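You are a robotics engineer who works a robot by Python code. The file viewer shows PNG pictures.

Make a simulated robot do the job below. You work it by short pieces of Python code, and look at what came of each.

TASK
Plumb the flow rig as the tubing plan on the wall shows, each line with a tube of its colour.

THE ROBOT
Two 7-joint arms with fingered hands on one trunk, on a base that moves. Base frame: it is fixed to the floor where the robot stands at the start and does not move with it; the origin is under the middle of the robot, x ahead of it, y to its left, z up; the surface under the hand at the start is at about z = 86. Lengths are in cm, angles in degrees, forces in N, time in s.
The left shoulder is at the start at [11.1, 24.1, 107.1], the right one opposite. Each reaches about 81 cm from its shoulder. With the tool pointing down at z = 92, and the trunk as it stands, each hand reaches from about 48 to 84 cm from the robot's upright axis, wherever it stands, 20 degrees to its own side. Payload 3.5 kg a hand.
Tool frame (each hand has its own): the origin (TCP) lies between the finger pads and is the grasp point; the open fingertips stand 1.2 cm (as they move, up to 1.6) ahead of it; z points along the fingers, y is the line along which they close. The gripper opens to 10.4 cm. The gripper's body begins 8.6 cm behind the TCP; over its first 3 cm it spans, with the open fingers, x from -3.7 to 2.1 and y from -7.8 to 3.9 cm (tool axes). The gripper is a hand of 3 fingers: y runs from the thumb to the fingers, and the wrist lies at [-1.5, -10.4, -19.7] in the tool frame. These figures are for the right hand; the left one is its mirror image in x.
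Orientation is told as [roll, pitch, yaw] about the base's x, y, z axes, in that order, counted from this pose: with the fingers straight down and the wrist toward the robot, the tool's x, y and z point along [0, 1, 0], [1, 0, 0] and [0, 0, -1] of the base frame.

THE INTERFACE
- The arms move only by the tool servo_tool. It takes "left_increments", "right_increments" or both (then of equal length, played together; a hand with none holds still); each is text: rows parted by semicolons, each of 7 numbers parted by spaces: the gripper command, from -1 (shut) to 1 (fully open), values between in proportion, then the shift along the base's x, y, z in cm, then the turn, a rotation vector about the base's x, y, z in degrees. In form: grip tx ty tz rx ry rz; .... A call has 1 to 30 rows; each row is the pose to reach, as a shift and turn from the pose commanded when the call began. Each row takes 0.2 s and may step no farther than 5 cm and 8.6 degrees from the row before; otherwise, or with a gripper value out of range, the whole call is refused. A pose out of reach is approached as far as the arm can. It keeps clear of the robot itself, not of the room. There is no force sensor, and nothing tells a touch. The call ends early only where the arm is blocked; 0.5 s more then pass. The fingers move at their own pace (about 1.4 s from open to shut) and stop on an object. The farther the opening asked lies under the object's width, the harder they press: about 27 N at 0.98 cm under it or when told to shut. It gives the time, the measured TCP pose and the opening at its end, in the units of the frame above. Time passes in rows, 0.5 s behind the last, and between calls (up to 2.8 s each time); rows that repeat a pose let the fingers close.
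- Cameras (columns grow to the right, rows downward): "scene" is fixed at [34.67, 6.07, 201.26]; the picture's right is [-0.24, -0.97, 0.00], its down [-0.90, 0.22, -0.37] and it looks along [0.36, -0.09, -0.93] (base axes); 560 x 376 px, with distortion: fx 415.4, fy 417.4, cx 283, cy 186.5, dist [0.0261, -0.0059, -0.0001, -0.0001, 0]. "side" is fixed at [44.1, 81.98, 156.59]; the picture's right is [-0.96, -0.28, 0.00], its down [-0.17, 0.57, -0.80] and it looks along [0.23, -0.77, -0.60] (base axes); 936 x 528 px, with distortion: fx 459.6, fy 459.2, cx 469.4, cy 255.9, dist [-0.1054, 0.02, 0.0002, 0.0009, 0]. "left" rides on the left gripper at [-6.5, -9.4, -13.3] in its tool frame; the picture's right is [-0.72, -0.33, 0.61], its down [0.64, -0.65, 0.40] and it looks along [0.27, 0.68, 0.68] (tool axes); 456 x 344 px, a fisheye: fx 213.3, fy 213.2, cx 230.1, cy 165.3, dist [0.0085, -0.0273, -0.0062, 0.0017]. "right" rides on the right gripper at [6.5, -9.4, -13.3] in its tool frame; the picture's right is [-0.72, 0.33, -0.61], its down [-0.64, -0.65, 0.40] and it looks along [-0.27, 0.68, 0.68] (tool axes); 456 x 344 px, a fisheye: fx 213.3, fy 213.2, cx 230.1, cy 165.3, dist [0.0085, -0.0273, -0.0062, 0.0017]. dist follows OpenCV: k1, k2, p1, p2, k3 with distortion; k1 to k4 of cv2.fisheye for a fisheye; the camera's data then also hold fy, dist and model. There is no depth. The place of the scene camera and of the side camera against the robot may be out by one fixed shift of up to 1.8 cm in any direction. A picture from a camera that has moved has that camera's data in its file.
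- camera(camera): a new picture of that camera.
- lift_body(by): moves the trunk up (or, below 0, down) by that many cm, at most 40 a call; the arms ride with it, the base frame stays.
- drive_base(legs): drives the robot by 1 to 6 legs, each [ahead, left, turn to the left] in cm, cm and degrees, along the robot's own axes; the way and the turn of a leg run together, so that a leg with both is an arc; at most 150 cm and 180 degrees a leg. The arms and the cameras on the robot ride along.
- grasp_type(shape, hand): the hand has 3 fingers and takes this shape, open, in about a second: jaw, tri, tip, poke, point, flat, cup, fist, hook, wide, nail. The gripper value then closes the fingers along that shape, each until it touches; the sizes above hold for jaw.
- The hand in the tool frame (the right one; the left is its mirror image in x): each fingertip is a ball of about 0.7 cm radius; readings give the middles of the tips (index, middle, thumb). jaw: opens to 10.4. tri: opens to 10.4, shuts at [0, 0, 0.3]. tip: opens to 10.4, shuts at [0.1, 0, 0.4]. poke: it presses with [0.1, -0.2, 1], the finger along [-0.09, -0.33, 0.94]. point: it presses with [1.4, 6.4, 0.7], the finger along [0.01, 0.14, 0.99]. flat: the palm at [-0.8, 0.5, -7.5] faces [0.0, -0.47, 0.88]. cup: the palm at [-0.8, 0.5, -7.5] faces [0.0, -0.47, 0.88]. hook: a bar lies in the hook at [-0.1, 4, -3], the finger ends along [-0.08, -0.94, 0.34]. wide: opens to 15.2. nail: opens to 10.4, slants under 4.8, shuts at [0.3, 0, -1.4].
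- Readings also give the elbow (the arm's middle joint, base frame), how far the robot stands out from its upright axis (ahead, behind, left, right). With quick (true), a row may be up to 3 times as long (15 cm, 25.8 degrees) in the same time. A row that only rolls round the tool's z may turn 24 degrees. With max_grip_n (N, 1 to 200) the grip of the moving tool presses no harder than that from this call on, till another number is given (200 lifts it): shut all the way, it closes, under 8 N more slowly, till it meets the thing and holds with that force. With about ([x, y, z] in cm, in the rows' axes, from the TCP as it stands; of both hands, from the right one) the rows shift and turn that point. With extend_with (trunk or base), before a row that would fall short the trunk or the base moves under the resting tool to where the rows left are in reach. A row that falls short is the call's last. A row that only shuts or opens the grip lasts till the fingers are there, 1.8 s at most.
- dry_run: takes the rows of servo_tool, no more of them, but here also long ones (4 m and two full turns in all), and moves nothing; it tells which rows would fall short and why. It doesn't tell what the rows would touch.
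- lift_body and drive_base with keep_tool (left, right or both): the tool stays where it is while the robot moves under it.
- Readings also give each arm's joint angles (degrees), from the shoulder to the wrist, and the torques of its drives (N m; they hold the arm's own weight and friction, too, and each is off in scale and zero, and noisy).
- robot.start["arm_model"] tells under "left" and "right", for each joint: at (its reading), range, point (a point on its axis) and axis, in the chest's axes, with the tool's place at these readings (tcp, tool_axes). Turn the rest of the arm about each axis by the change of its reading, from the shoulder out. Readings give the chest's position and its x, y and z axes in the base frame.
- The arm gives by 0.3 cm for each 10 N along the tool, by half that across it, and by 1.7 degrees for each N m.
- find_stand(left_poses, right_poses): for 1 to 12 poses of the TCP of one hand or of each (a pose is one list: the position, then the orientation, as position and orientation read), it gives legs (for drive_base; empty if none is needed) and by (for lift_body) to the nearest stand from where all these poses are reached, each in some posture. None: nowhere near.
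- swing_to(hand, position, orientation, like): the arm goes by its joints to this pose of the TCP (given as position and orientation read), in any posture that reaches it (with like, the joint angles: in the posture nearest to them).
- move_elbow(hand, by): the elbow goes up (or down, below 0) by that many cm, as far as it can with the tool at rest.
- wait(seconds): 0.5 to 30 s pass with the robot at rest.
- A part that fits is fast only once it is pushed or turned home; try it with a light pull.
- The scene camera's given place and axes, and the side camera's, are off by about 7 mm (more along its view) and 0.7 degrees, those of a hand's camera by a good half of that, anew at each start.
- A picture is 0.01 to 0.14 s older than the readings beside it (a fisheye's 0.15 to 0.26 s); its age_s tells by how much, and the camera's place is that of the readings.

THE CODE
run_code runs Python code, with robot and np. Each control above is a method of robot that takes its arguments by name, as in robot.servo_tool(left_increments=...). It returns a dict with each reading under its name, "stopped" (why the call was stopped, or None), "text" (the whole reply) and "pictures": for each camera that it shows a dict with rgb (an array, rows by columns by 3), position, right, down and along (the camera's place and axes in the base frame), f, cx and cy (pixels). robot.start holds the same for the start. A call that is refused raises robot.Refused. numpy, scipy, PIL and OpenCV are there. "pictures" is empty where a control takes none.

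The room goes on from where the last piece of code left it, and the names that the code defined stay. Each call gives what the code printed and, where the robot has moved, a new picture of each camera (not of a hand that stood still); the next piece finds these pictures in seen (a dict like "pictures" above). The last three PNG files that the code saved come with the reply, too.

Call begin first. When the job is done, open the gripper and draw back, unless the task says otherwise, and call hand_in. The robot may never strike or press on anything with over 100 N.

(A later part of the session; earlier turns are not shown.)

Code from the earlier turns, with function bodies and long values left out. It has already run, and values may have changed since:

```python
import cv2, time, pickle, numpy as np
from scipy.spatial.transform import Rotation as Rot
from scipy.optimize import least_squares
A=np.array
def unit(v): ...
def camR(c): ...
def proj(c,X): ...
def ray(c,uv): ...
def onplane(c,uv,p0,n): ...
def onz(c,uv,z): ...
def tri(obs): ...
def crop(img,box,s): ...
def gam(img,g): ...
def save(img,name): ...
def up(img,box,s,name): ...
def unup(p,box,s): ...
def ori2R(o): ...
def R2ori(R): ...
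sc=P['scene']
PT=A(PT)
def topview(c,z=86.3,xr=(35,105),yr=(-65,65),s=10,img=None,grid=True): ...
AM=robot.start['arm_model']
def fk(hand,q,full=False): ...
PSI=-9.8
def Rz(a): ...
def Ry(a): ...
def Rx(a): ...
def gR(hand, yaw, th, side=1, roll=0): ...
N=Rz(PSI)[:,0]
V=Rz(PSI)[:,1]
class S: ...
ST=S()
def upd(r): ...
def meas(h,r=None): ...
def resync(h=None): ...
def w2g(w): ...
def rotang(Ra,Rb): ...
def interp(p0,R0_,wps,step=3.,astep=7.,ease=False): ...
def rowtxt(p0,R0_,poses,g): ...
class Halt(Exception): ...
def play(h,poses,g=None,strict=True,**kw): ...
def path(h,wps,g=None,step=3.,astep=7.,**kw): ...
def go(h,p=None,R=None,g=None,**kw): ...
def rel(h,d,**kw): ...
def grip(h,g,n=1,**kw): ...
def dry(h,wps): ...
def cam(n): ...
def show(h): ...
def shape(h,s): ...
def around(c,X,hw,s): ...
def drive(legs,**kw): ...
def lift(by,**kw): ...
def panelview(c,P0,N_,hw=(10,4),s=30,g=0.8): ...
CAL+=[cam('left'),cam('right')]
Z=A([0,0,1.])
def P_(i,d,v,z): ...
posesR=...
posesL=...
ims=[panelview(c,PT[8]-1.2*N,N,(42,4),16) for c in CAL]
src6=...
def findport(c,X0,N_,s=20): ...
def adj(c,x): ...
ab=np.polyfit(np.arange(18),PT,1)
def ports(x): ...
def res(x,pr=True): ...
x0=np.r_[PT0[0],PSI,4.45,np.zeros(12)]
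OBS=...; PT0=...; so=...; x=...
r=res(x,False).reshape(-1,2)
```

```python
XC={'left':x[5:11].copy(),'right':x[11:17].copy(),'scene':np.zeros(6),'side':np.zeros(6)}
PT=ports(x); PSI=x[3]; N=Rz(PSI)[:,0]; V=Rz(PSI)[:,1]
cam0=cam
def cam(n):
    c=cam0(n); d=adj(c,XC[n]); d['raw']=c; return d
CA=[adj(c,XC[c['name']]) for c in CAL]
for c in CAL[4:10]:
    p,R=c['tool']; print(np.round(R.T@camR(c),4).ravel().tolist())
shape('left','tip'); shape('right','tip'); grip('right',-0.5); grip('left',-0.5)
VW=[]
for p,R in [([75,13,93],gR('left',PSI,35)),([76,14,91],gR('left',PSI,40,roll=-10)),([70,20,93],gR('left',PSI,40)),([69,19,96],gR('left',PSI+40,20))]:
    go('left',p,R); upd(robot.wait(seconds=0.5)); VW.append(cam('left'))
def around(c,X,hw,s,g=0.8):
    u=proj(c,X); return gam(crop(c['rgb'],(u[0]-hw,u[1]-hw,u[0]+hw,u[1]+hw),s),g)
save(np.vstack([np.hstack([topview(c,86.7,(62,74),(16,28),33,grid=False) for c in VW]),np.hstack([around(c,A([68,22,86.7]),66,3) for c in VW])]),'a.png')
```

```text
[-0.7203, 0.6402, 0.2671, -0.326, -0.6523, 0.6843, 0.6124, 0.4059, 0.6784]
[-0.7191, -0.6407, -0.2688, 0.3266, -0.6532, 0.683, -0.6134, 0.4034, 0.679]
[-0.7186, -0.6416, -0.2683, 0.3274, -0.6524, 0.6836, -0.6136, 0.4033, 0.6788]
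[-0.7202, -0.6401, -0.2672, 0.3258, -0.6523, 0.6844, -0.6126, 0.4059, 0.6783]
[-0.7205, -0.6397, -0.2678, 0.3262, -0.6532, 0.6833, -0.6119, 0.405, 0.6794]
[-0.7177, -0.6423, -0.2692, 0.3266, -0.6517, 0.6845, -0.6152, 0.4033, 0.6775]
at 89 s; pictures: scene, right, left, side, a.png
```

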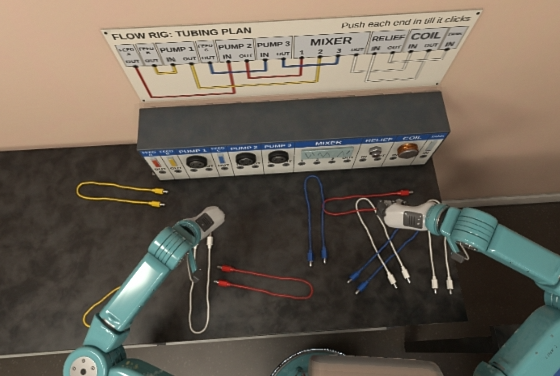

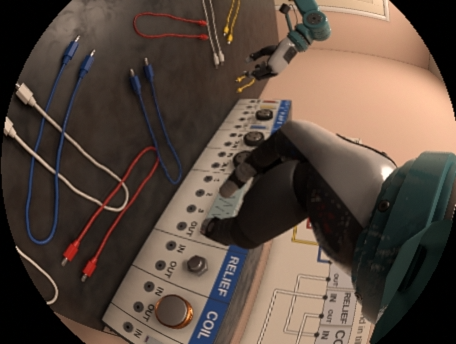

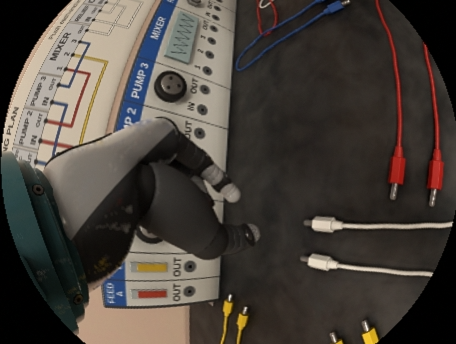

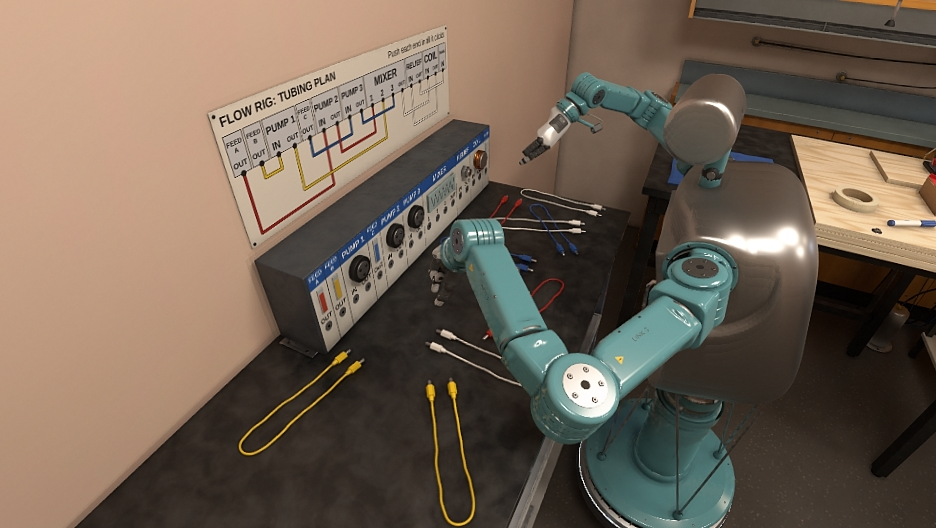

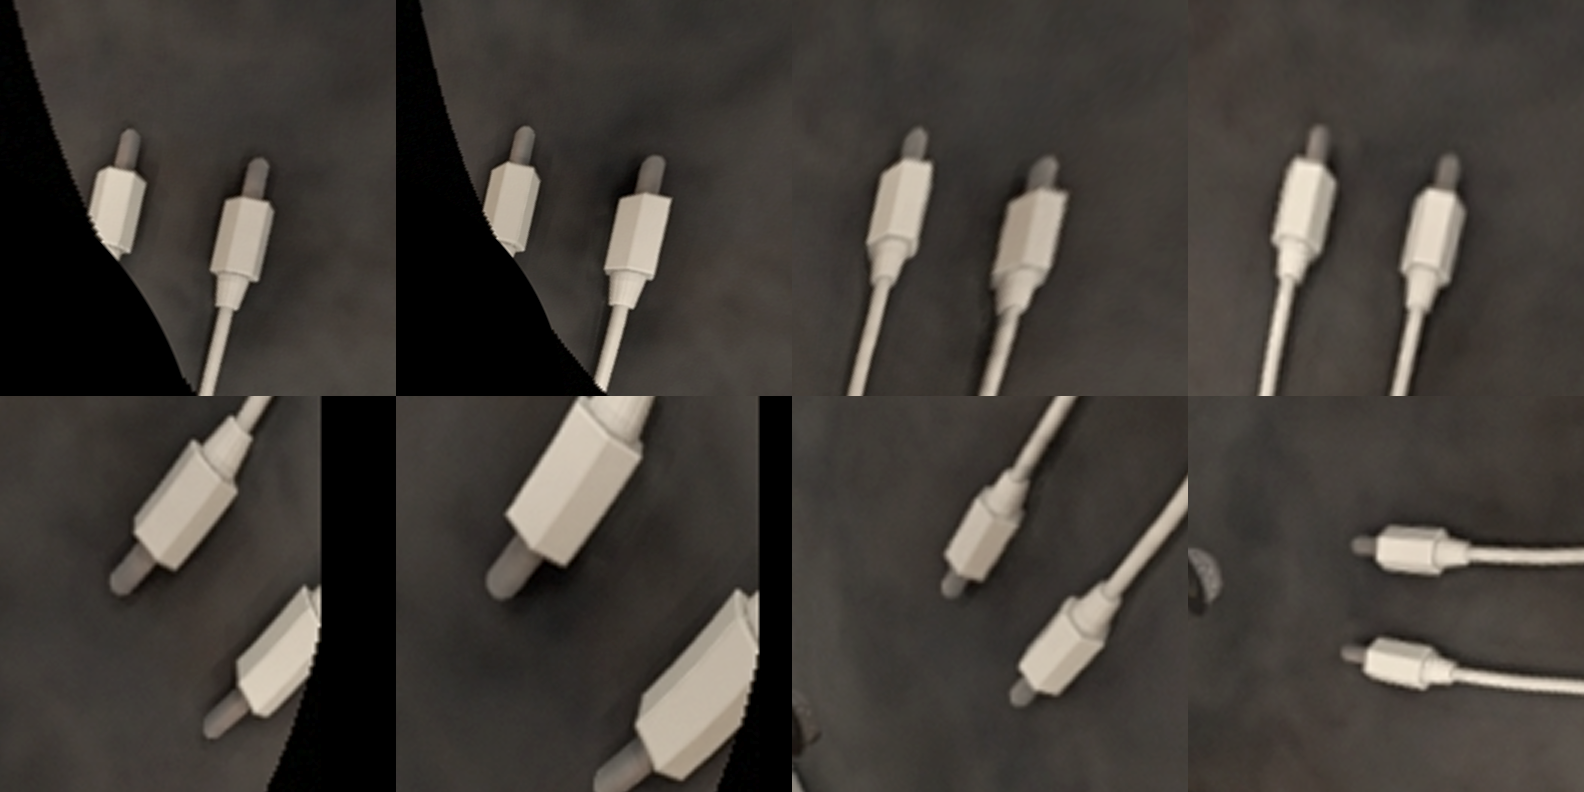

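```python
src7=r'''
from scipy.ndimage import map_coordinates, gaussian_filter
DIM=dict(Lb=2.2,Rh=0.75,rs=0.3,Ls=1.3,Lc=1.0,r1=0.5,r2=0.33)
def plugR(yaw,pitch=0,roll=0): return Rz(yaw)@Ry(-pitch)@Rx(roll)
def plug_sdf(Q,D):
    x=Q[...,0]; y=Q[...,1]; z=Q[...,2]; r=np.hypot(y,z)
    hx=np.max([np.abs(y*np.cos(a)+z*np.sin(a)) for a in np.radians([30,90,150])],0)-D['Rh']*0.866
    body=np.maximum(hx,np.maximum(x,-D['Lb']-x))
    xs=np.clip(x,-0.5,D['Ls']-D['rs']); stem=np.hypot(x-xs,r)-D['rs']
    f=np.clip((-D['Lb']-x)/D['Lc'],0,1); cone=np.maximum(r-(D['r1']+(D['r2']-D['r1'])*f),np.maximum(x+D['Lb']-0.1,-D['Lb']-D['Lc']-x))
    return np.minimum(body,np.minimum(stem,cone))
def plug_pts(e,D):
    # e: eye in plug frame. points, tangents, kind (0 outline of body,1 crease,2 stem,3 cone), silhouette flag
    Pn=[];T=[];K=[]
    an=np.radians(np.arange(6)*60.); vy=D['Rh']*np.cos(an); vz=D['Rh']*np.sin(an)
    fa=an+np.pi/6; vis=(e[1]*np.cos(fa)+e[2]*np.sin(fa))>D['Rh']*0.866
    for k in range(6):
        nv=int(vis[k])+int(vis[k-1])
        for f in np.linspace(0.1,0.9,9):
            Pn.append([-D['Lb']*f,vy[k],vz[k]]); T.append([1,0,0]); K.append([-1,0,1][nv])
        k2=(k+1)%6
        for xx,fv in [(0,e[0]>0),(-D['Lb'],e[0]<-D['Lb'])]:
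            nv=int(vis[k])+int(fv)
            for f in (0.2,0.5,0.8):
                Pn.append([xx,vy[k]+(vy[k2]-vy[k])*f,vz[k]+(vz[k2]-vz[k])*f]); T.append([0,vy[k2]-vy[k],vz[k2]-vz[k]]); K.append([-1,0,1][nv])
    er=np.hypot(e[1],e[2]); u=A([0,e[1],e[2]])/er; w=np.cross([1,0,0],u); ex=A([1.,0,0])
    for sg in(-1,1):
        for f in np.linspace(0.05,1,8):
            Pn.append(ex*f*(D['Ls']-D['rs'])+sg*w*D['rs']); T.append(ex); K.append(2)
        for f in np.linspace(0.1,0.9,5):
            Pn.append(-ex*(D['Lb']+f*D['Lc'])+sg*w*(D['r1']+(D['r2']-D['r1'])*f)); T.append(ex*D['Lc']+sg*w*(D['r1']-D['r2'])); K.append(3)
    C=ex*(D['Ls']-D['rs']); v=unit(e-C); a=unit(ex-v*v[0])
    for t in np.radians(np.linspace(-70,70,9)):
        Pn.append(C+D['rs']*(a*np.cos(t)+w*np.sin(t))); T.append(-a*np.sin(t)+w*np.cos(t)); K.append(2)
    return A(Pn,float),A(T,float),A(K)
def segdist(X,a,b):
    d=b-a; t=np.clip(((X-a)@d)/(d@d+1e-9),0,1); return np.linalg.norm(X-a-t[...,None]*d,axis=-1)
def plug_vis(c,p,R,D,occ=()):
    e=R.T@(c['position']-p); Q,T,K=plug_pts(e,D)
    d=e-Q; L=np.linalg.norm(d,axis=1); d/=L[:,None]
    ts=np.arange(0.12,4,0.08); ok=(K>=0)&(plug_sdf(Q[:,None]+d[:,None]*ts[None,:,None],D).min(1)>-0.02)
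    if len(occ):
        ts=np.linspace(0,0.9,90); W=(Q[:,None]+d[:,None]*(ts[None,:]*L[:,None])[...,None])@R.T+p
        for a,b,r in occ: ok&=segdist(W,a,b).min(1)>r
    uv=proj(c,Q@R.T+p); H,Wd=c['rgb'].shape[:2]
    ok&=(uv[:,0]>3)&(uv[:,0]<Wd-4)&(uv[:,1]>3)&(uv[:,1]<H-4)
    if c['model']=='fisheye': ok&=np.hypot(uv[:,0]-c['cx'],uv[:,1]-c['cy'])<220
    return ok,K
def cimg(c):
    if 'fimg' not in c: c['fimg']=gaussian_filter(np.sqrt(c['rgb'].astype(float)+8)*14,(0.4,0.4,0))
    return c['fimg']
def profiles(c,uv,n,ts):
    im=cimg(c); q=uv[:,None]+n[:,None]*ts[None,:,None]
    def sm(q): return np.stack([map_coordinates(im[...,k],[q[...,1],q[...,0]],order=1,mode='nearest') for k in range(3)],-1)
    return np.linalg.norm(sm(q+0.6*n[:,None])-sm(q-0.6*n[:,None]),axis=-1)
def plug_uvn(c,p,R,D):
    Q,T,K=plug_pts(R.T@(c['position']-p),D); W=Q@R.T+p
    uv=proj(c,W); t=proj(c,W+0.01*T@R.T)-uv; t/=np.linalg.norm(t,axis=1)[:,None]+1e-12
    return uv,np.stack([-t[:,1],t[:,0]],1),K
WK=A([1,0.4,1.,0.7,0])
def fit_plug(views,fn,x0,sig,rngs=(3,2,1.5,1,1),occs=None):
    # fn(x,k)->(p,R,D) in view k ; sig prior sigmas
    x=A(x0,float); x0=x.copy(); sig=A(sig,float)
    for rg in rngs:
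        data=[]
        for k,c in enumerate(views):
            p,R,D=fn(x,k); ok,K=plug_vis(c,p,R,D,occs[k] if occs else ()); uv,n,_=plug_uvn(c,p,R,D)
            ts=np.arange(-2*rg,2*rg+0.01,0.125); g=profiles(c,uv,n,ts)
            pk=np.zeros_like(g,bool); pk[:,1:-1]=(g[:,1:-1]>=g[:,:-2])&(g[:,1:-1]>=g[:,2:])
            s=np.sqrt(g)*np.exp(-0.5*(ts/rg)**2)*pk; j=s.argmax(1); ii=np.arange(len(j))
            loc=np.abs(ts[None]-ts[j][:,None])<=1.0; wv=np.clip(g-0.7*g[ii,j][:,None],0,None)*loc
            t=(wv*ts).sum(1)/(wv.sum(1)+1e-9)
            w=ok*WK[K]*np.clip(g[ii,j]/20,0,1)*(s[ii,j]>0)
            data.append((uv+n*t[:,None],n,w))
        def rs(x):
            o=[]
            for k,c in enumerate(views):
                p,R,D=fn(x,k); Q,_,_=plug_pts(R.T@(c['position']-p),D); q,n,w=data[k]
                o.append(((proj(c,Q@R.T+p)-q)*n).sum(1))
            return np.concatenate(o)
        wall=np.concatenate([d[2] for d in data])
        for it in range(3):
            r0=rs(x); J=np.stack([(rs(x+np.eye(len(x))[i]*1e-3)-r0)/1e-3 for i in range(len(x))],1)
            w=wall/(1+(r0/(0.5*rg))**2)
            Hh=J.T@(J*w[:,None])+np.diag(1/sig**2); x=x-np.linalg.solve(Hh,J.T@(w*r0)+(x-x0)/sig**2)
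    r0=rs(x); inl=(wall*(np.abs(r0)<0.7)).sum()
    return x,inl,wall.sum(),np.sqrt(np.diag(np.linalg.inv(Hh)))
def vcam(c,X,hw=3.5,px=400,upv=(0,0,1)):
    a=unit(X-c['position']); r=unit(np.cross(a,upv)); d=np.cross(a,r); f=px/2/hw*np.linalg.norm(X-c['position'])
    v=dict(position=c['position'],right=r,down=d,along=a,f=f,fy=f,cx=(px-1)/2,cy=(px-1)/2,dist=np.zeros(5),model='radial')
    yy,xx=np.mgrid[:px,:px]; dirs=a+((xx.ravel()-v['cx'])/f)[:,None]*r+((yy.ravel()-v['cy'])/f)[:,None]*d
    uv=proj(c,c['position']+dirs).astype(np.float32)
    v['rgb']=cv2.remap(c['rgb'],uv[:,0].reshape(px,px),uv[:,1].reshape(px,px),cv2.INTER_CUBIC); return v
def dots(im,uv,col,r=1.3):
    for u in np.atleast_2d(uv): 
        if np.all(np.abs(u)<5000): cv2.circle(im,(int(round(u[0]*8)),int(round(u[1]*8))),int(r*8),col,-1,cv2.LINE_AA,3)
def overlay(c,p,R,D=None,occ=(),hw=3.2,px=400,upv=(0,0,1),g=0.75,extra=None,ctr=None):
    D=D or DIM
    v=vcam(c,p-R[:,0]*0.9 if ctr is None else ctr,hw,px,upv); im=gam(v['rgb'],g).copy()
    ok,K=plug_vis(c,p,R,D,occ); Q,_,_=plug_pts(R.T@(c['position']-p),D)
    dots(im,proj(v,(Q@R.T+p))[ok],(0,255,0))
    if extra is not None: dots(im,proj(v,extra),(255,0,255),2)
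    return im
'''
open('lib7.py','w').write(src7); exec(src7)
keys=list(DIM)
def fn(x,k):
    D=dict(zip(keys,x[4:11])); sh=x[11+3*k:14+3*k]
    return x[:3]+sh,plugR(x[3]),D
for p0 in ([68.0,20.4,86.7],[68.9,24.3,86.7]):
    x0=np.r_[p0,-9,[DIM[k] for k in keys],np.zeros(12)]
    xx,inl,tot,sd_=fit_plug(VW,fn,x0,np.r_[1,1,1,10,[0.2]*7,[0.04]*12],rngs=(5,4,3,2,1.5,1,1))
    print(np.round(xx[:11],3),xx[11:],inl,tot)
    globals()['ov%d'%(p0[1]>22)]=np.hstack([overlay(c,*fn(xx,k)) for k,c in enumerate(VW)])
save(np.vstack([ov0,ov1]),'a.png')
save(np.hstack([panelview(c,PT[7]+V*-2.2+Z*5,N,(7,7),28) for c in [CA[0],CA[1],CA[2],VW[3]]]),'b.png')
```

```text
[ 67.92  20.37  86.42 -12.64   2.25   0.78   0.32   1.48   1.     0.52   0.35] [-0.04 -0.   -0.02  0.   -0.03  0.02  0.01  0.04 -0.02  0.02 -0.01  0.02] 262.81923067114354 272.96552929701045
[ 68.81  24.33  86.38 -12.67   2.2    0.78   0.31   1.5    1.     0.53   0.35] [-0.05 -0.   -0.02  0.02 -0.01  0.02  0.01  0.03 -0.01  0.02 -0.02  0.01] 208.87230592230463 225.86110467422452
at 89 s; pictures: a.png, b.png
```

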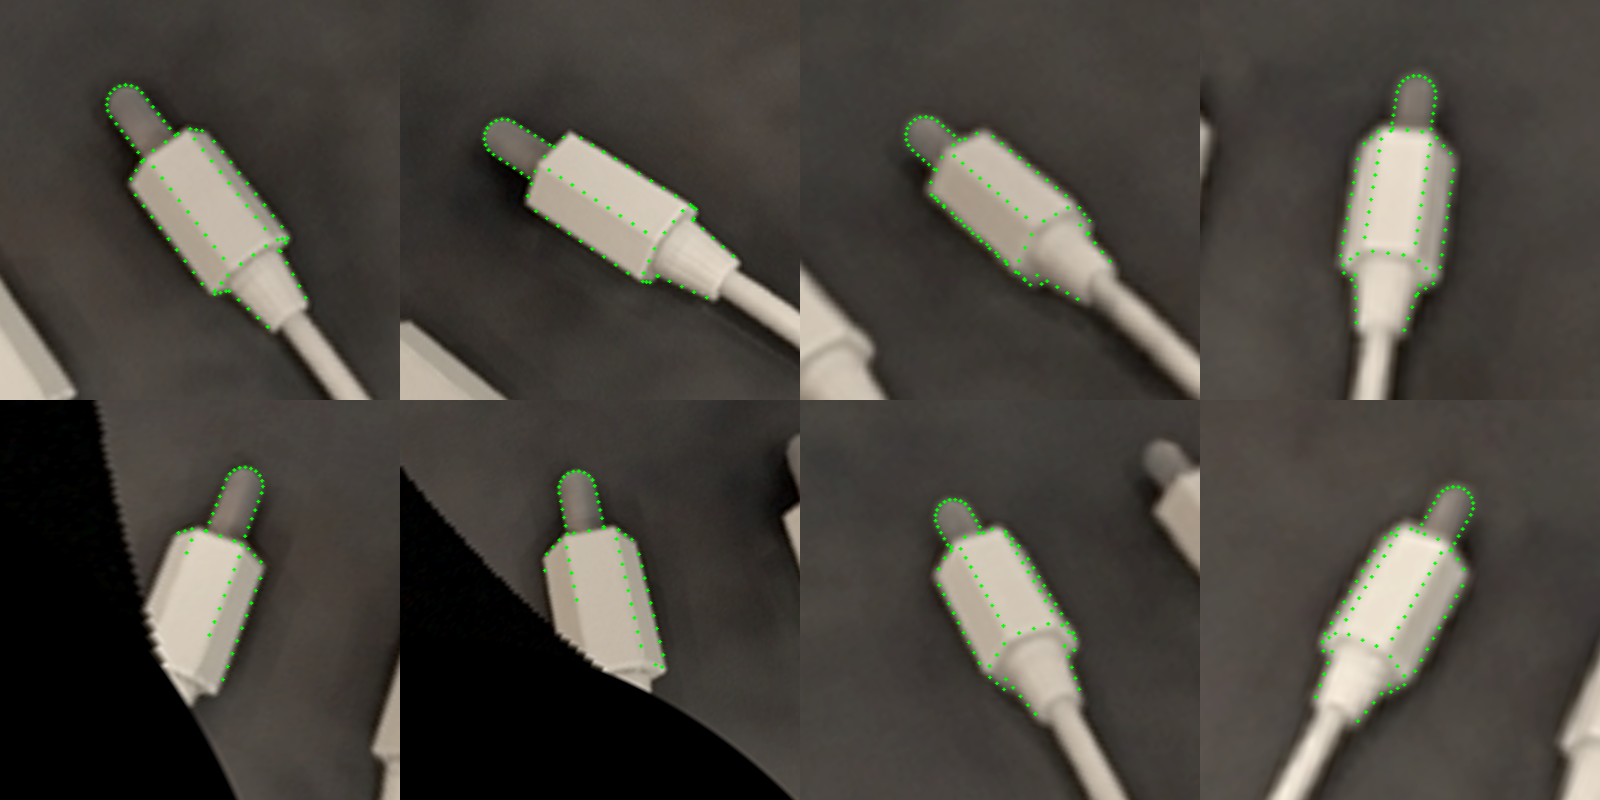

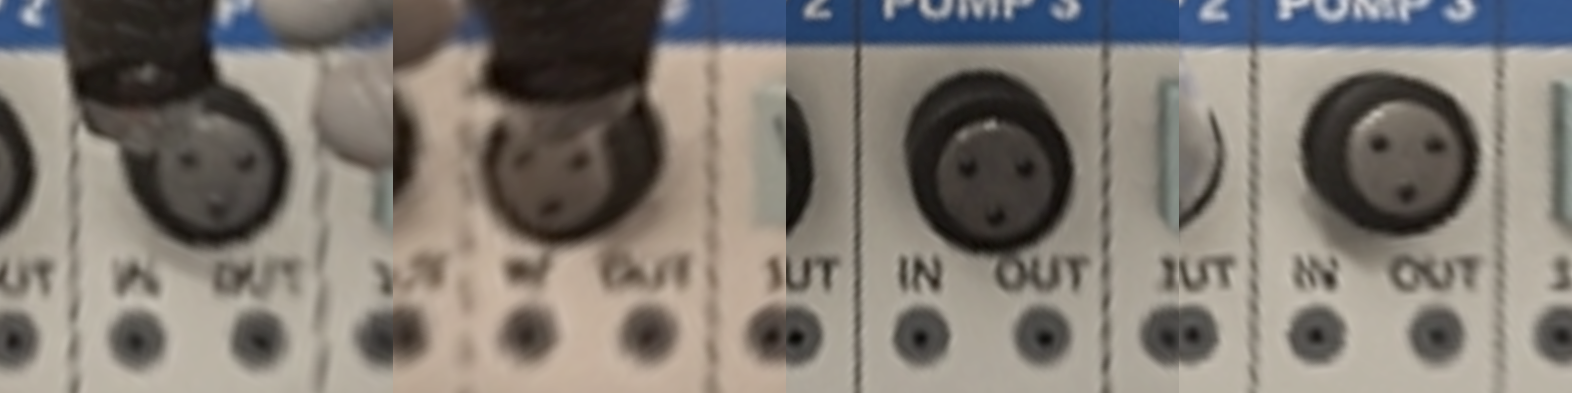

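```python
DIM.update(Lb=2.22,Rh=0.77,rs=0.31,Ls=1.5,Lc=1.0,r1=0.52,r2=0.35); ZP=86.40
C0=PT[7]+V*-2.2+Z*5
def pv2uv(c,C0,px,py,hw,s): return proj(c,C0-(px/s-hw[0])*V-(py/s-hw[1])*Z)
X,e=tri([(c,pv2uv(c,C0,px-393*k,py,(7,7),28)) for k,(c,(px,py)) in enumerate(zip([CA[0],CA[1],CA[2],VW[3]],[(217,208),(550,208),(995,215),(1407,192)]))])
print('pump dot',(X-PT[7])@N,(X-PT[7])@V,X[2]-PT[7][2],e)
def campose(h,R): # camera place relative to TCP
    return R@A([6.5 if h=='right' else -6.5,-9.4,-13.3])
grip('right',-0.71)
go('left',[68,10,103],gR('left',PSI,30))
go('right',[58,-8,104],gR('right',PSI,45)); show('right')
go('left',[66,-1,104],gR('left',PSI,35)); show('left')
cl=cam('left'); p,R=meas('right')
def toolgrid(c,p,R,y=0,hw=9,px=800,ctr=(0,0,-4)):
    v=vcam(c,p+R@A(ctr,float),hw,px); im=gam(v['rgb'],0.7).copy()
    G=A([[a,y,b] for a in range(-4,5,2) for b in range(-12,3,2)],float)@R.T+p
    dots(im,proj(v,G),(0,255,0)); dots(im,proj(v,p),(255,0,0),3); return im
save(np.hstack([toolgrid(cl,p,R,2),toolgrid(cam('right'),*meas('left'),2)]),'a.png')
save(np.hstack([panelview(c,PT[15]+Z*5,N,(11,7),24) for c in [CA[3],CA[13],CA[8]]]),'b.png')
```

```text
pump dot -1.6496572539737706 -2.2046921426100985 5.6184330059121095 [0.13, 0.06, 0.08, 0.03]
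right p [57.89, -7.88, 103.99] o [-44.8, 0.0, 80.0] w 1.58 q [118.6, 28.1, -80.4, 124.2, 63.7, -63.0, 1.6] el [39.8, -43.26, 115.25] | base [8.83, -1.53, -10.0] chest [17.73, -3.23, 108.28] [0.9542, -0.1698, -0.2465] t 93.6
left p [65.81, -1.11, 104.16] o [35.0, 0.1, -99.5] w 2.41 q [106.8, 44.8, -65.7, 111.2, 87.6, -66.4, -32.3] el [49.99, 35.13, 109.75] | base [8.83, -1.52, -10.0] chest [17.91, -3.07, 107.93] [0.9533, -0.1696, -0.2498] t 94.9
at 95 s; pictures: scene, right, left, side, a.png, b.png
```

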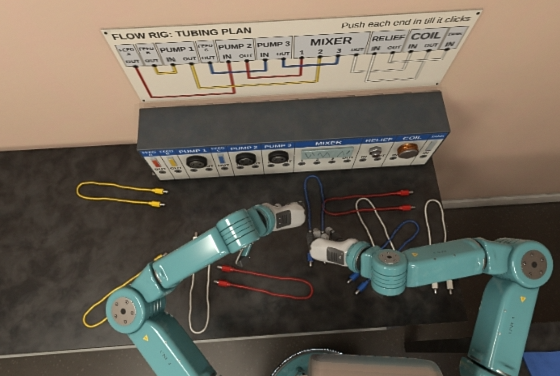

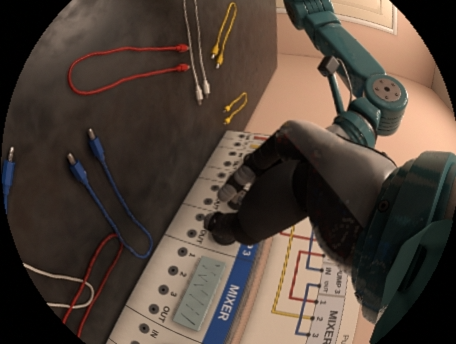

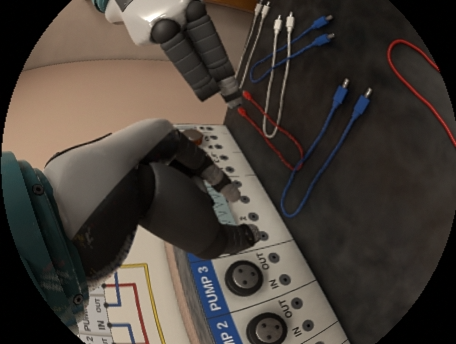

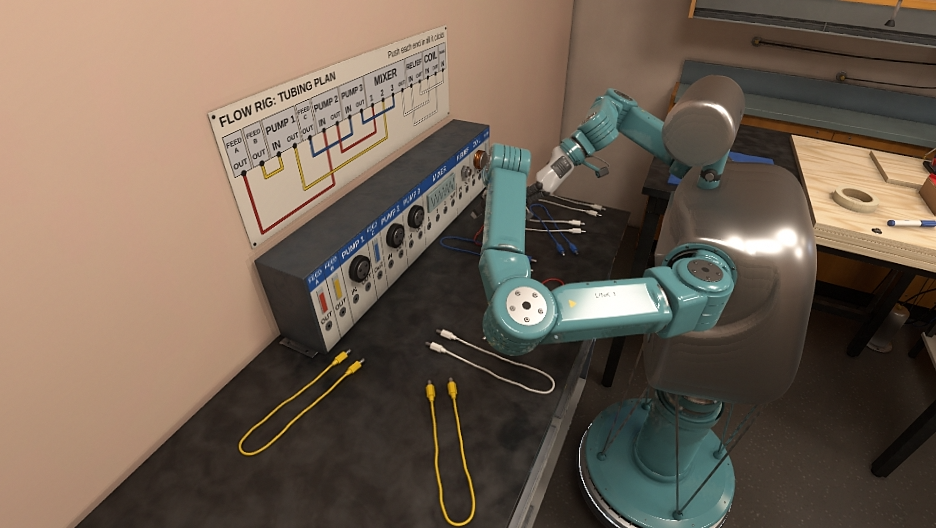

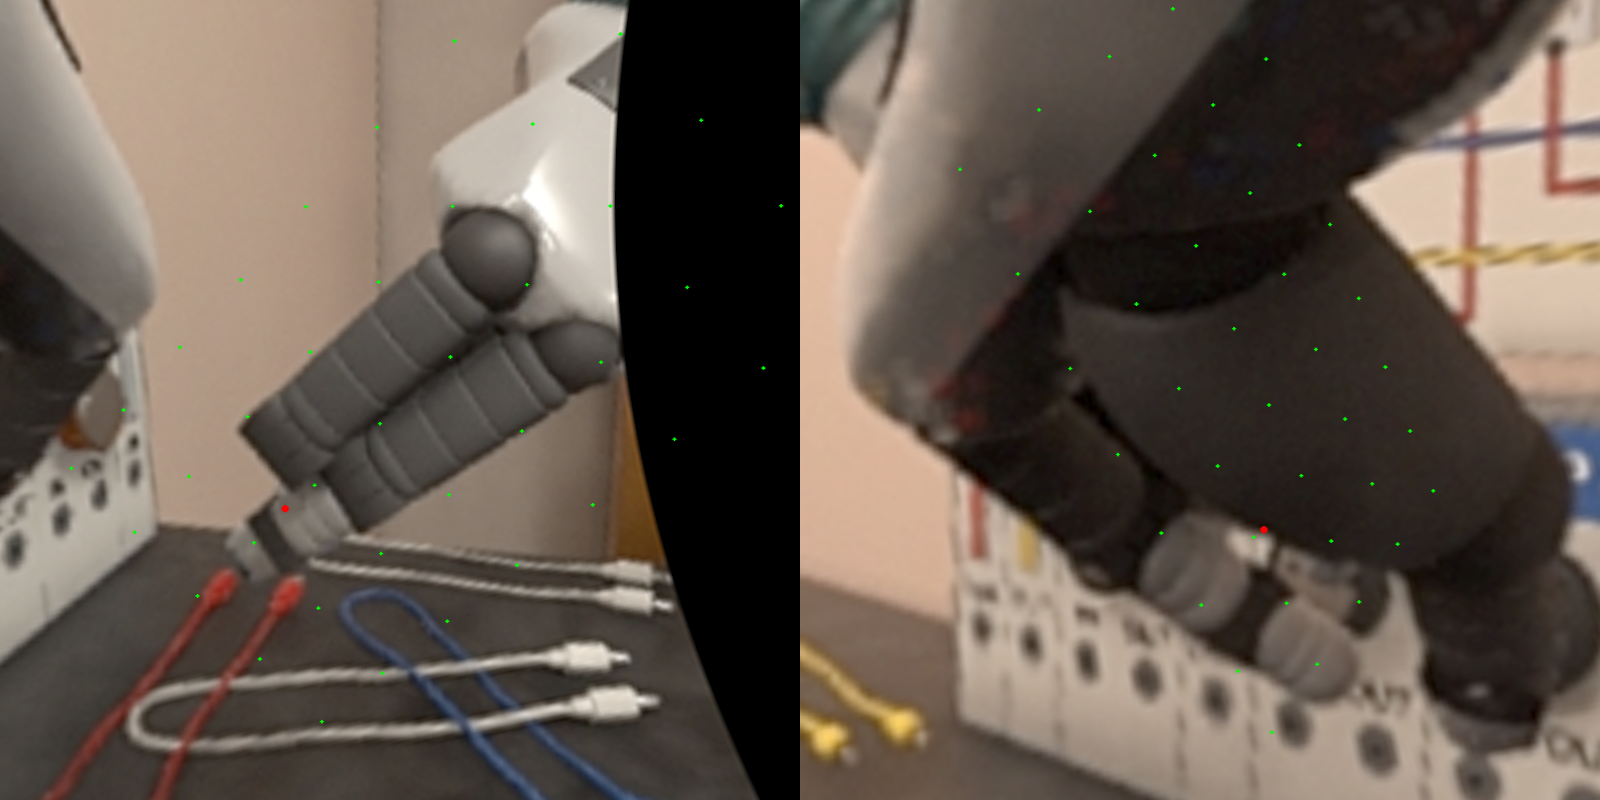

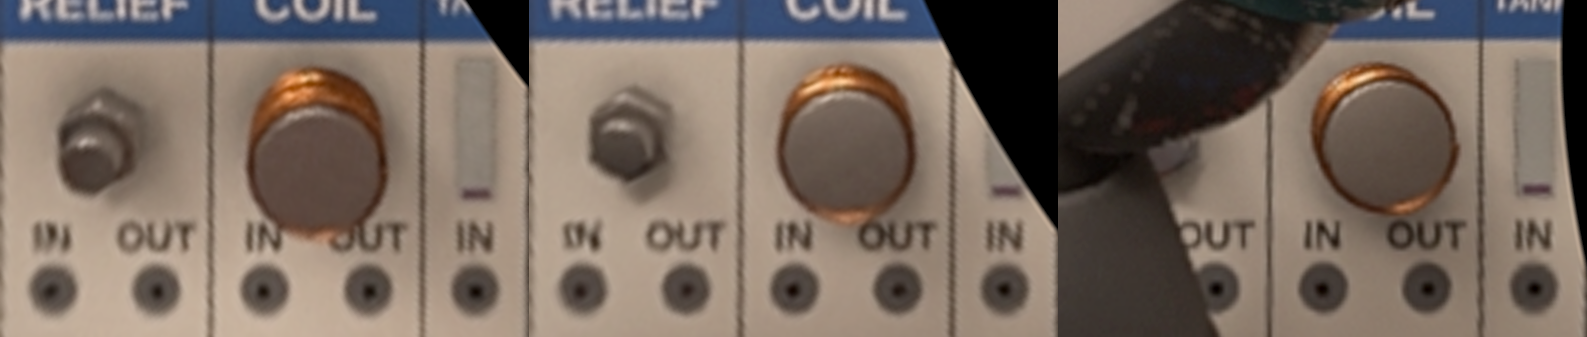

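```python
go('left',[62,14,108],gR('left',PSI,35)); go('right',[58,-20,108],gR('right',PSI,35))
TR=[]
def trunkrec():
    r=ST.r; b=A(r['robot x, y, heading']); c=Rz(-b[2])@(A(r['chest position'])-[b[0],b[1],0]); bow=np.degrees(np.arcsin(-r['chest axes'][0][2]))
    TR.append((c[0],c[2],bow,r['trunk travel left (down, up)'][0])); print(np.round(TR[-1],2), r['right_position'],r['right_joint angles'])
trunkrec()
for by in [5,5,10,15]:
    lift(by); trunkrec()
```

```text
[  9.02 108.39  14.19 -17.5 ] [57.97, -20.11, 107.87] [118.3, 47.4, -71.9, 116.9, 94.5, -64.5, -26.5]
lift None [15.87, -2.84, 112.93] [0.9652, -0.1718, -0.1972] [-22.5, 52.9]
[  7.16 112.93  11.37 -22.5 ] [58.05, -20.08, 112.87] [97.6, 38.2, -49.3, 112.4, 85.3, -80.4, -29.7]
lift None [14.4, -2.55, 117.79] [0.9732, -0.1732, -0.1511] [-27.5, 47.9]
[  5.66 117.79   8.69 -27.5 ] [58.06, -19.99, 117.75] [90.5, 33.4, -43.0, 108.7, 81.4, -85.6, -33.0]
lift None [11.64, -2.13, 127.84] [0.9816, -0.1747, -0.0768] [-37.5, 37.9]
[  2.87 127.84   4.4  -37.5 ] [58.04, -19.94, 127.77] [84.2, 29.5, -40.3, 102.5, 78.4, -87.3, -38.3]
lift None [9.62, -1.6, 142.87] [0.9844, -0.1752, -0.0173] [-52.5, 22.9]
[  0.79 142.87   0.99 -52.5 ] [58.05, -19.89, 142.79] [80.3, 26.8, -39.0, 97.1, 76.3, -87.9, -42.5]
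at 105 s; pictures: scene, right, left, side
```

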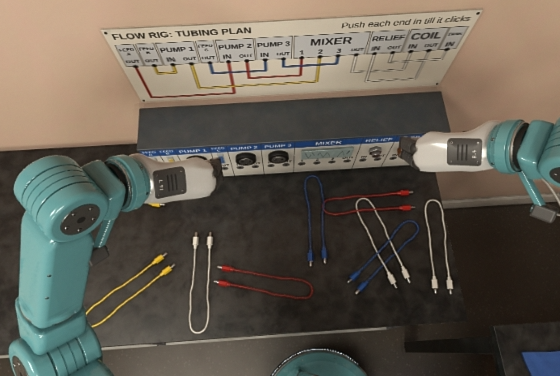

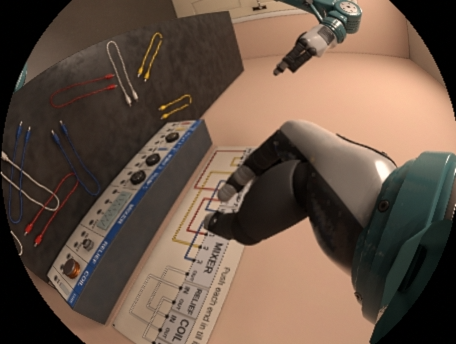

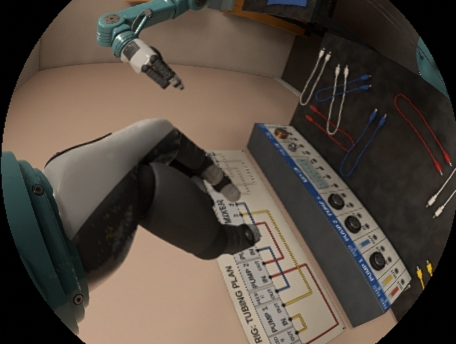

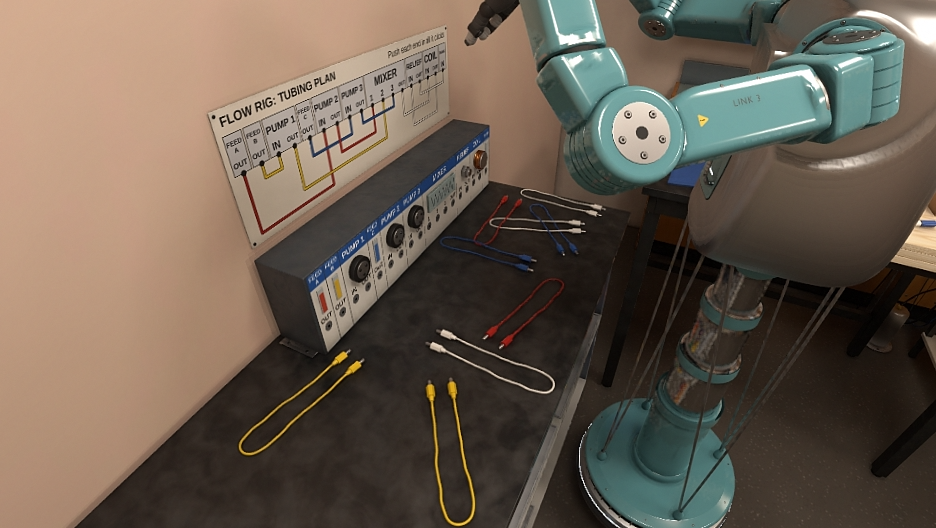

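```python
src8=r'''
TZ=A([90.9,97,102.5,108.39,112.93,117.79,127.84,142.87,166]); TX=A([17.5,14.3,11.6,9.02,7.16,5.66,2.87,0.79,0.]); TB=A([28,22.7,18.3,14.19,11.37,8.69,4.4,0.99,0])
def chest(b,z):
    x=np.interp(z,TZ,TX); bow=np.interp(z,TZ,TB)
    return A([b[0],b[1],0])+Rz(b[2])@A([x,0,z]),Rz(b[2])@Ry(bow)
def chestnow():
    r=ST.r; return A(r['chest position']),A(r['chest axes']).T
TOOL0=A([[0,0.8,-0.6],[1,0,0],[0,-0.6,-0.8]])
LIM=A(AM['left']['range'])
SW=np.radians(np.arange(0,360,4.))
def wrap(a): return (a+180)%360-180
def ikall(h,p,R,ch):
    cp,cR=ch; sg=1 if h=='left' else -1
    Wt=p+R@A([1.5*sg,-10.4,-19.7]); W=cR.T@(Wt-cp); Rc=cR.T@R
    Sh=A([2,24.05*sg,0]); d=W-Sh; L=np.linalg.norm(d)
    e=A([2.87,0,-30.16]); f=A([-2.87,0,-27.84]); le,lf=np.linalg.norm(e),np.linalg.norm(f)
    cs=(L*L-le*le-lf*lf)/(2*le*lf)
    if abs(cs)>=1: return None
    q4=np.degrees(np.arccos(cs))+np.degrees(np.arctan2(2.87,30.16)+np.arctan2(2.87,27.84))
    R4=Ry(-q4); w0=e+R4@f
    ax=np.cross(w0,d); Ra=Rot.from_rotvec(unit(ax)*np.arctan2(np.linalg.norm(ax),w0@d))
    Rs=Rot.from_rotvec(SW[:,None]*d/L)*Ra
    eu=Rs.as_euler('YXZ',degrees=True)
    Rw=(Rs*Rot.from_matrix(R4)).inv()*Rot.from_matrix(Rc@TOOL0.T)
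    ew=Rw.as_euler('ZYZ',degrees=True)
    E=(Rs.apply(e)+Sh)
    out=[];Es=[]
    for s1 in(0,1):
        a=eu if s1==0 else np.stack([eu[:,0]+180,180-eu[:,1],eu[:,2]+180],1)
        for s2 in(0,1):
            b=ew if s2==0 else np.stack([ew[:,0]+180,-ew[:,1],ew[:,2]+180],1)
            q=np.stack([-a[:,0],sg*a[:,1],sg*a[:,2],np.full(len(a),q4),sg*b[:,0],-b[:,1],sg*b[:,2]],1)
            out.append(wrap(q)); Es.append(E)
    q=np.vstack(out); E=np.vstack(Es)
    mg=np.minimum(q-LIM[:,0],LIM[:,1]-q).min(1)
    Ew=E@cR.T+cp
    def torso(X): return np.hypot(np.maximum(np.abs(X[...,0])-6,0),np.maximum(np.abs(X[...,1])-10,0))-8
    fa=E[:,None]+(W-E)[:,None]*np.linspace(0,1,4)[None,:,None]
    cl=np.minimum(torso(fa).min(1)-6,Ew[:,2]-85.75-9)
    return q,np.minimum(np.minimum(mg,cl*4),(q4-18)),Ew
def ikbest(h,p,R,ch,neg=True):
    r=ikall(h,A(p,float),R,ch)
    if r is None: return None,-99,None
    q,m,E=r
    if neg: m=np.where(q[:,5]<0,m,-98)
    i=m.argmax(); return q[i],m[i],E[i]
def stand(u,v,hd=0):
    # base u cm from the panel, v cm to the left of port 1 (index 0), heading relative to square
    b=PT[0]-u*N+v*V; return A([b[0],b[1],PSI+hd])
def rig(X): d=A(X)-PT[0]; return np.stack([-d@N,d@V,A(X)[...,2]],-1)
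TIPZ=0.35
def pinch2tcp(X,R): return A(X,float)-R[:,2]*TIPZ
'''
open('lib8.py','w').write(src8); exec(src8)
for h in['left','right']:
    q,m,E=ikall(h,*meas(h),chestnow()); i=np.abs(q-ST.r[h+'_joint angles']).sum(1).argmin(); print(q[i],ST.r[h+'_joint angles'],m[i])
print(rig([8.83,-1.52,0]))
# reach table: plug at u from panel; base 72.8 from the panel, lateral offset of plug from base dv
for side in (1,-1):
  for u in (12,25,36):
    print('side',side,'u',u,'right hand: best margin (dv,z)')
    s=''
    for yaw in range(-180,180,30):
        best=(-99,)
        for dv in range(-60,41,10):
            for z in (100,108,116,124,132):
                X=PT[0]-u*N; X[2]=86.5
                q,m,E=ikbest('right',X,gR('right',PSI+yaw,45,side),chest(stand(72.5,-dv),z))
                if m>best[0]: best=(m,dv,z)
        s+=' %d:%d%s'%(yaw,best[0],best[1:])
    print(s)
```

```text
[ 71.21  43.41 -22.87  99.67  86.98 -95.1  -55.68] [72.1, 44.5, -24.3, 99.2, 88.1, -94.0, -55.8] 19.89934527805579
[ 79.46  25.91 -37.63  97.2   75.17 -89.17 -42.65] [80.3, 26.8, -39.0, 97.1, 76.3, -87.9, -42.5] 25.830887205337874
[ 72.81 -44.     0.  ]
side 1 u 12 right hand: best margin (dv,z)
 -180:-99() -150:21(-60, 100) -120:35(-60, 108) -90:55(-60, 116) -60:57(-50, 124) -30:62(-40, 124) 0:62(-20, 124) 30:48(0, 116) 60:31(0, 108) 90:9(0, 100) 120:-99() 150:-99()
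side 1 u 25 right hand: best margin (dv,z)
 -180:26(-60, 108) -150:25(-50, 124) -120:41(-60, 124) -90:56(-50, 132) -60:56(-50, 132) -30:54(-50, 132) 0:49(-30, 132) 30:49(0, 132) 60:42(0, 116) 90:29(10, 108) 120:8(0, 100) 150:9(-50, 100)
side 1 u 36 right hand: best margin (dv,z)
 -180:30(-60, 124) -150:36(-60, 132) -120:44(-60, 132) -90:50(-60, 132) -60:56(-60, 132) -30:50(-50, 132) 0:38(-30, 132) 30:42(0, 132) 60:43(10, 124) 90:34(10, 116) 120:20(10, 108) 150:23(-60, 108)
side -1 u 12 right hand: best margin (dv,z)
 -180:-99() -150:-99() -120:-99() -90:10(-50, 100) -60:19(-50, 116) -30:28(-50, 124) 0:42(-60, 124) 30:54(-50, 124) 60:61(-30, 124) 90:53(-20, 116) 120:39(0, 116) 150:18(-10, 100)
side -1 u 25 right hand: best margin (dv,z)
 -180:28(0, 108) -150:8(-10, 100) -120:6(-50, 100) -90:16(-60, 116) -60:23(-60, 124) -30:38(-60, 132) 0:50(-60, 132) 30:60(-50, 132) 60:61(-40, 132) 90:61(-20, 132) 120:55(0, 124) 150:37(-10, 116)
side -1 u 36 right hand: best margin (dv,z)
 -180:38(0, 116) -150:23(0, 108) -120:18(-60, 108) -90:22(-60, 124) -60:25(-60, 132) -30:36(-60, 132) 0:47(-60, 132) 30:50(-60, 132) 60:51(-50, 132) 90:55(-40, 132) 120:59(-20, 132) 150:49(0, 124)
at 105 s; pictures: none, as the robot has not moved
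```

```python
src9=r'''
def edge_score(c,p,R,ok,K,D=None):
    uv,n,_=plug_uvn(c,p,R,D or DIM); g=profiles(c,uv[ok],n[ok],A([0.]))[:,0]
    w=WK[K[ok]]; return (w*np.sqrt(np.minimum(g,60))).sum()/(w.sum()+1e-9)
def coarse(views,p,yaw,rad=0.8,dy=12,z=None,occs=None,top=4):
    z=ZP if z is None else z
    g=np.arange(-rad,rad+0.01,0.1); GX,GY=np.meshgrid(g,g); off=np.stack([GX.ravel(),GY.ravel(),0*GX.ravel()],1)
    out=[]
    for ya in np.arange(yaw-dy,yaw+dy+0.1,4):
        R=plugR(ya); p0=A([p[0],p[1],z])-1.1*Rz(yaw)[:,0]+1.1*R[:,0]; tot=np.zeros(len(off))
        for k,c in enumerate(views):
            ok,K=plug_vis(c,p0,R,DIM,occs[k] if occs else ()); ok&=K!=1
            if ok.sum()<10: continue
            Q,_,_=plug_pts(R.T@(c['position']-p0),DIM); _,n,_=plug_uvn(c,p0,R,DIM)
            W=(Q[ok]@R.T+p0)[None]+off[:,None]; uv=proj(c,W.reshape(-1,3))
            gg=profiles(c,uv,np.tile(n[ok],(len(off),1)),A([0.])).reshape(len(off),-1)
            tot+=np.sqrt(np.minimum(gg,60)).mean(1)
        i=tot.argmax(); out.append((tot[i],p0+off[i],ya))
    out.sort(key=lambda t:-t[0]); return out[:top]
def find_plug(views,p,yaw,rad=0.8,dy=12,zs=0.01,occs=None,rolls=0.01):
    # p: front-face centre. returns p,yaw,quality
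    s,p0,y0=coarse(views,p,yaw,rad,dy,occs=occs)[0]
    fn=lambda x,k:(x[:3],plugR(x[3],0,x[4]),DIM)
    x,inl,tot,sd=fit_plug(views,fn,np.r_[p0,y0,0],[1,1,zs,15,rolls],rngs=(2,1.5,1,1),occs=occs)
    return x[:3],x[3],(round(s/len(views),2),round(inl,1),round(tot,1),round(x[4],1))
'''
open('lib9.py','w').write(src9); exec(src9)
lift(-26); show('left'); show('right')
# front-face centres read from the first top view (px), and yaw
tv={'Y1a':((417,226),(385,216)),'Y1b':((400,272),(368,260)),'Y2a':((386,457),(358,470)),'Y2b':((406,500),(378,512)),'W1a':((504,416),(499,445)),'W1b':((552,427),(546,457)),
'R1a':((573,541),(600,552)),'R1b':((553,584),(580,595)),'B1a':((864,590),(869,562)),'B1b':((911,592),(917,564)),'R2a':((1264,435),(1236,432)),'R2b':((1252,490),(1224,486)),
'W2a':((1108,723),(1103,694)),'W2b':((1158,717),(1153,688)),'B2a':((978,678),(1003,665)),'B2b':((992,717),(1017,704)),'W3a':((1233,768),(1241,740)),'W3b':((1279,782),(1286,753))}
def tv2(px): return A([105-px[1]/12,65-px[0]/12,86.3])
sh=(A([67.92,20.37,0])-tv2(tv['W1b'][0]))*[1,1,0]; print(sh)
PL={}; ims=[]
for k,(a,b) in tv.items():
    p=tv2(a)+sh; d=tv2(a)-tv2(b); ya=np.degrees(np.arctan2(d[1],d[0]))
    ps_,ys_,q=find_plug([sc],tv2(a),ya,0.5,8)
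    cand=[]
    for c in CA+VW:
        u=proj(c,p); dist=np.linalg.norm(c['position']-p); free=(u[0]<170 or u[1]<105 or u[1]>290) if c['name']=='right' else (u[0]>286 or u[1]<105 or u[1]>290)
        if free and np.hypot(u[0]-230,u[1]-165)<205 and 15<u[1]<330 and dist<50 and (c['position'][2]-86)/dist>0.4: cand.append((dist,id(c),c))
    cand.sort(); vs=[c for _,_,c in cand[:2]]
    if not vs: print(k,'none'); PL[k]=(p,ya,None); continue
    p2,y2,q2=find_plug(vs,p,ya,1.0,8); PL[k]=(p2,y2,ps_); print(k,p2,round(y2,1),q2,'scene',ps_-p2,round(ys_-y2,1),[round(t[0]) for t in cand[:2]])
    ims.append(overlay(vs[0],p2,plugR(y2),px=250))
while len(ims)%6: ims.append(ims[0]*0)
save(np.vstack([np.hstack(ims[i:i+6]) for i in range(0,len(ims),6)]),'a.png')
```

```text
lift None [14.54, -2.45, 117.31] [0.9725, -0.173, -0.1558] [-26.5, 48.9]
left p [62.08, 13.97, 117.11] o [35.2, -0.1, -99.6] w 2.41 q [75.5, 49.0, -18.7, 110.9, 92.0, -95.3, -48.7] el [44.14, 39.16, 111.44] | base [8.82, -1.53, -10.0] chest [14.54, -2.45, 117.31] [0.9725, -0.173, -0.1558] t 108.8
right p [57.94, -19.97, 116.89] o [-34.9, 0.0, 80.5] w 1.58 q [85.6, 28.8, -35.7, 109.5, 76.9, -92.0, -33.9] el [36.53, -44.24, 113.09] | base [8.82, -1.53, -10.0] chest [14.54, -2.45, 117.31] [0.9725, -0.173, -0.1558] t 108.8
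[-1.5   1.37 -0.  ]
Y1a [85.  31.7 86.4] -110.6 (np.float64(7.05), np.float64(80.7), np.float64(140.0), np.float64(0.0)) scene [ 1.2  -1.46  0.  ] 0.7 [28, 37]
Y1b [81.12 33.14 86.4 ] -111.4 (np.float64(7.06), np.float64(96.6), np.float64(135.9), np.float64(0.0)) scene [ 1.3  -1.45  0.  ] 1.8 [26, 34]
Y2a none
Y2b none
W1a [68.86 24.35 86.4 ] -13.0 (np.float64(7.01), np.float64(125.9), np.float64(138.3), np.float64(-0.0)) scene [ 1.3  -1.34  0.  ] -0.1 [18, 18]
W1b [67.89 20.35 86.41] -12.4 (np.float64(6.87), np.float64(116.0), np.float64(136.1), np.float64(-0.0)) scene [ 1.34 -1.25 -0.  ] -0.8 [11, 15]
R1a [58.55 18.46 86.4 ] 65.2 (np.float64(5.53), np.float64(99.8), np.float64(137.5), np.float64(-0.0)) scene [ 1.33 -1.22 -0.  ] -0.5 [18, 20]
R1b [54.9  20.08 86.4 ] 65.5 (np.float64(5.98), np.float64(115.3), np.float64(141.1), np.float64(-0.0)) scene [ 1.27 -1.23  0.  ] -1.7 [17, 28]
B1a [54.96 -5.12 86.4 ] 166.7 (np.float64(4.89), np.float64(108.1), np.float64(132.3), np.float64(-0.0)) scene [ 0.95 -1.73 -0.  ] -0.8 [24, 26]
B1b [54.85 -9.15 86.4 ] 169.5 (np.float64(4.81), np.float64(109.7), np.float64(128.5), np.float64(0.0)) scene [ 0.96 -1.73 -0.  ] -1.4 [23, 23]
R2a [ 67.83 -38.12  86.4 ] -99.1 (np.float64(5.87), np.float64(109.5), np.float64(135.8), np.float64(0.0)) scene [ 0.89 -2.05  0.  ] -0.1 [25, 28]
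R2b [ 63.24 -37.1   86.4 ] -100.0 (np.float64(5.59), np.float64(111.5), np.float64(135.0), np.float64(0.0)) scene [ 0.89 -1.92  0.  ] -0.5 [22, 25]
W2a none
W2b none
B2a [ 47.68 -14.83  86.4 ] 117.5 (np.float64(5.17), np.float64(97.7), np.float64(136.3), np.float64(0.0)) scene [ 0.87 -1.66  0.  ] -0.4 [30, 32]
B2b [ 44.29 -16.12  86.4 ] 118.5 (np.float64(5.48), np.float64(102.6), np.float64(137.2), np.float64(0.0)) scene [ 0.96 -1.49 -0.  ] 1.3 [31, 47]
W3a none
W3b none
at 109 s; pictures: scene, right, left, side, a.png
```

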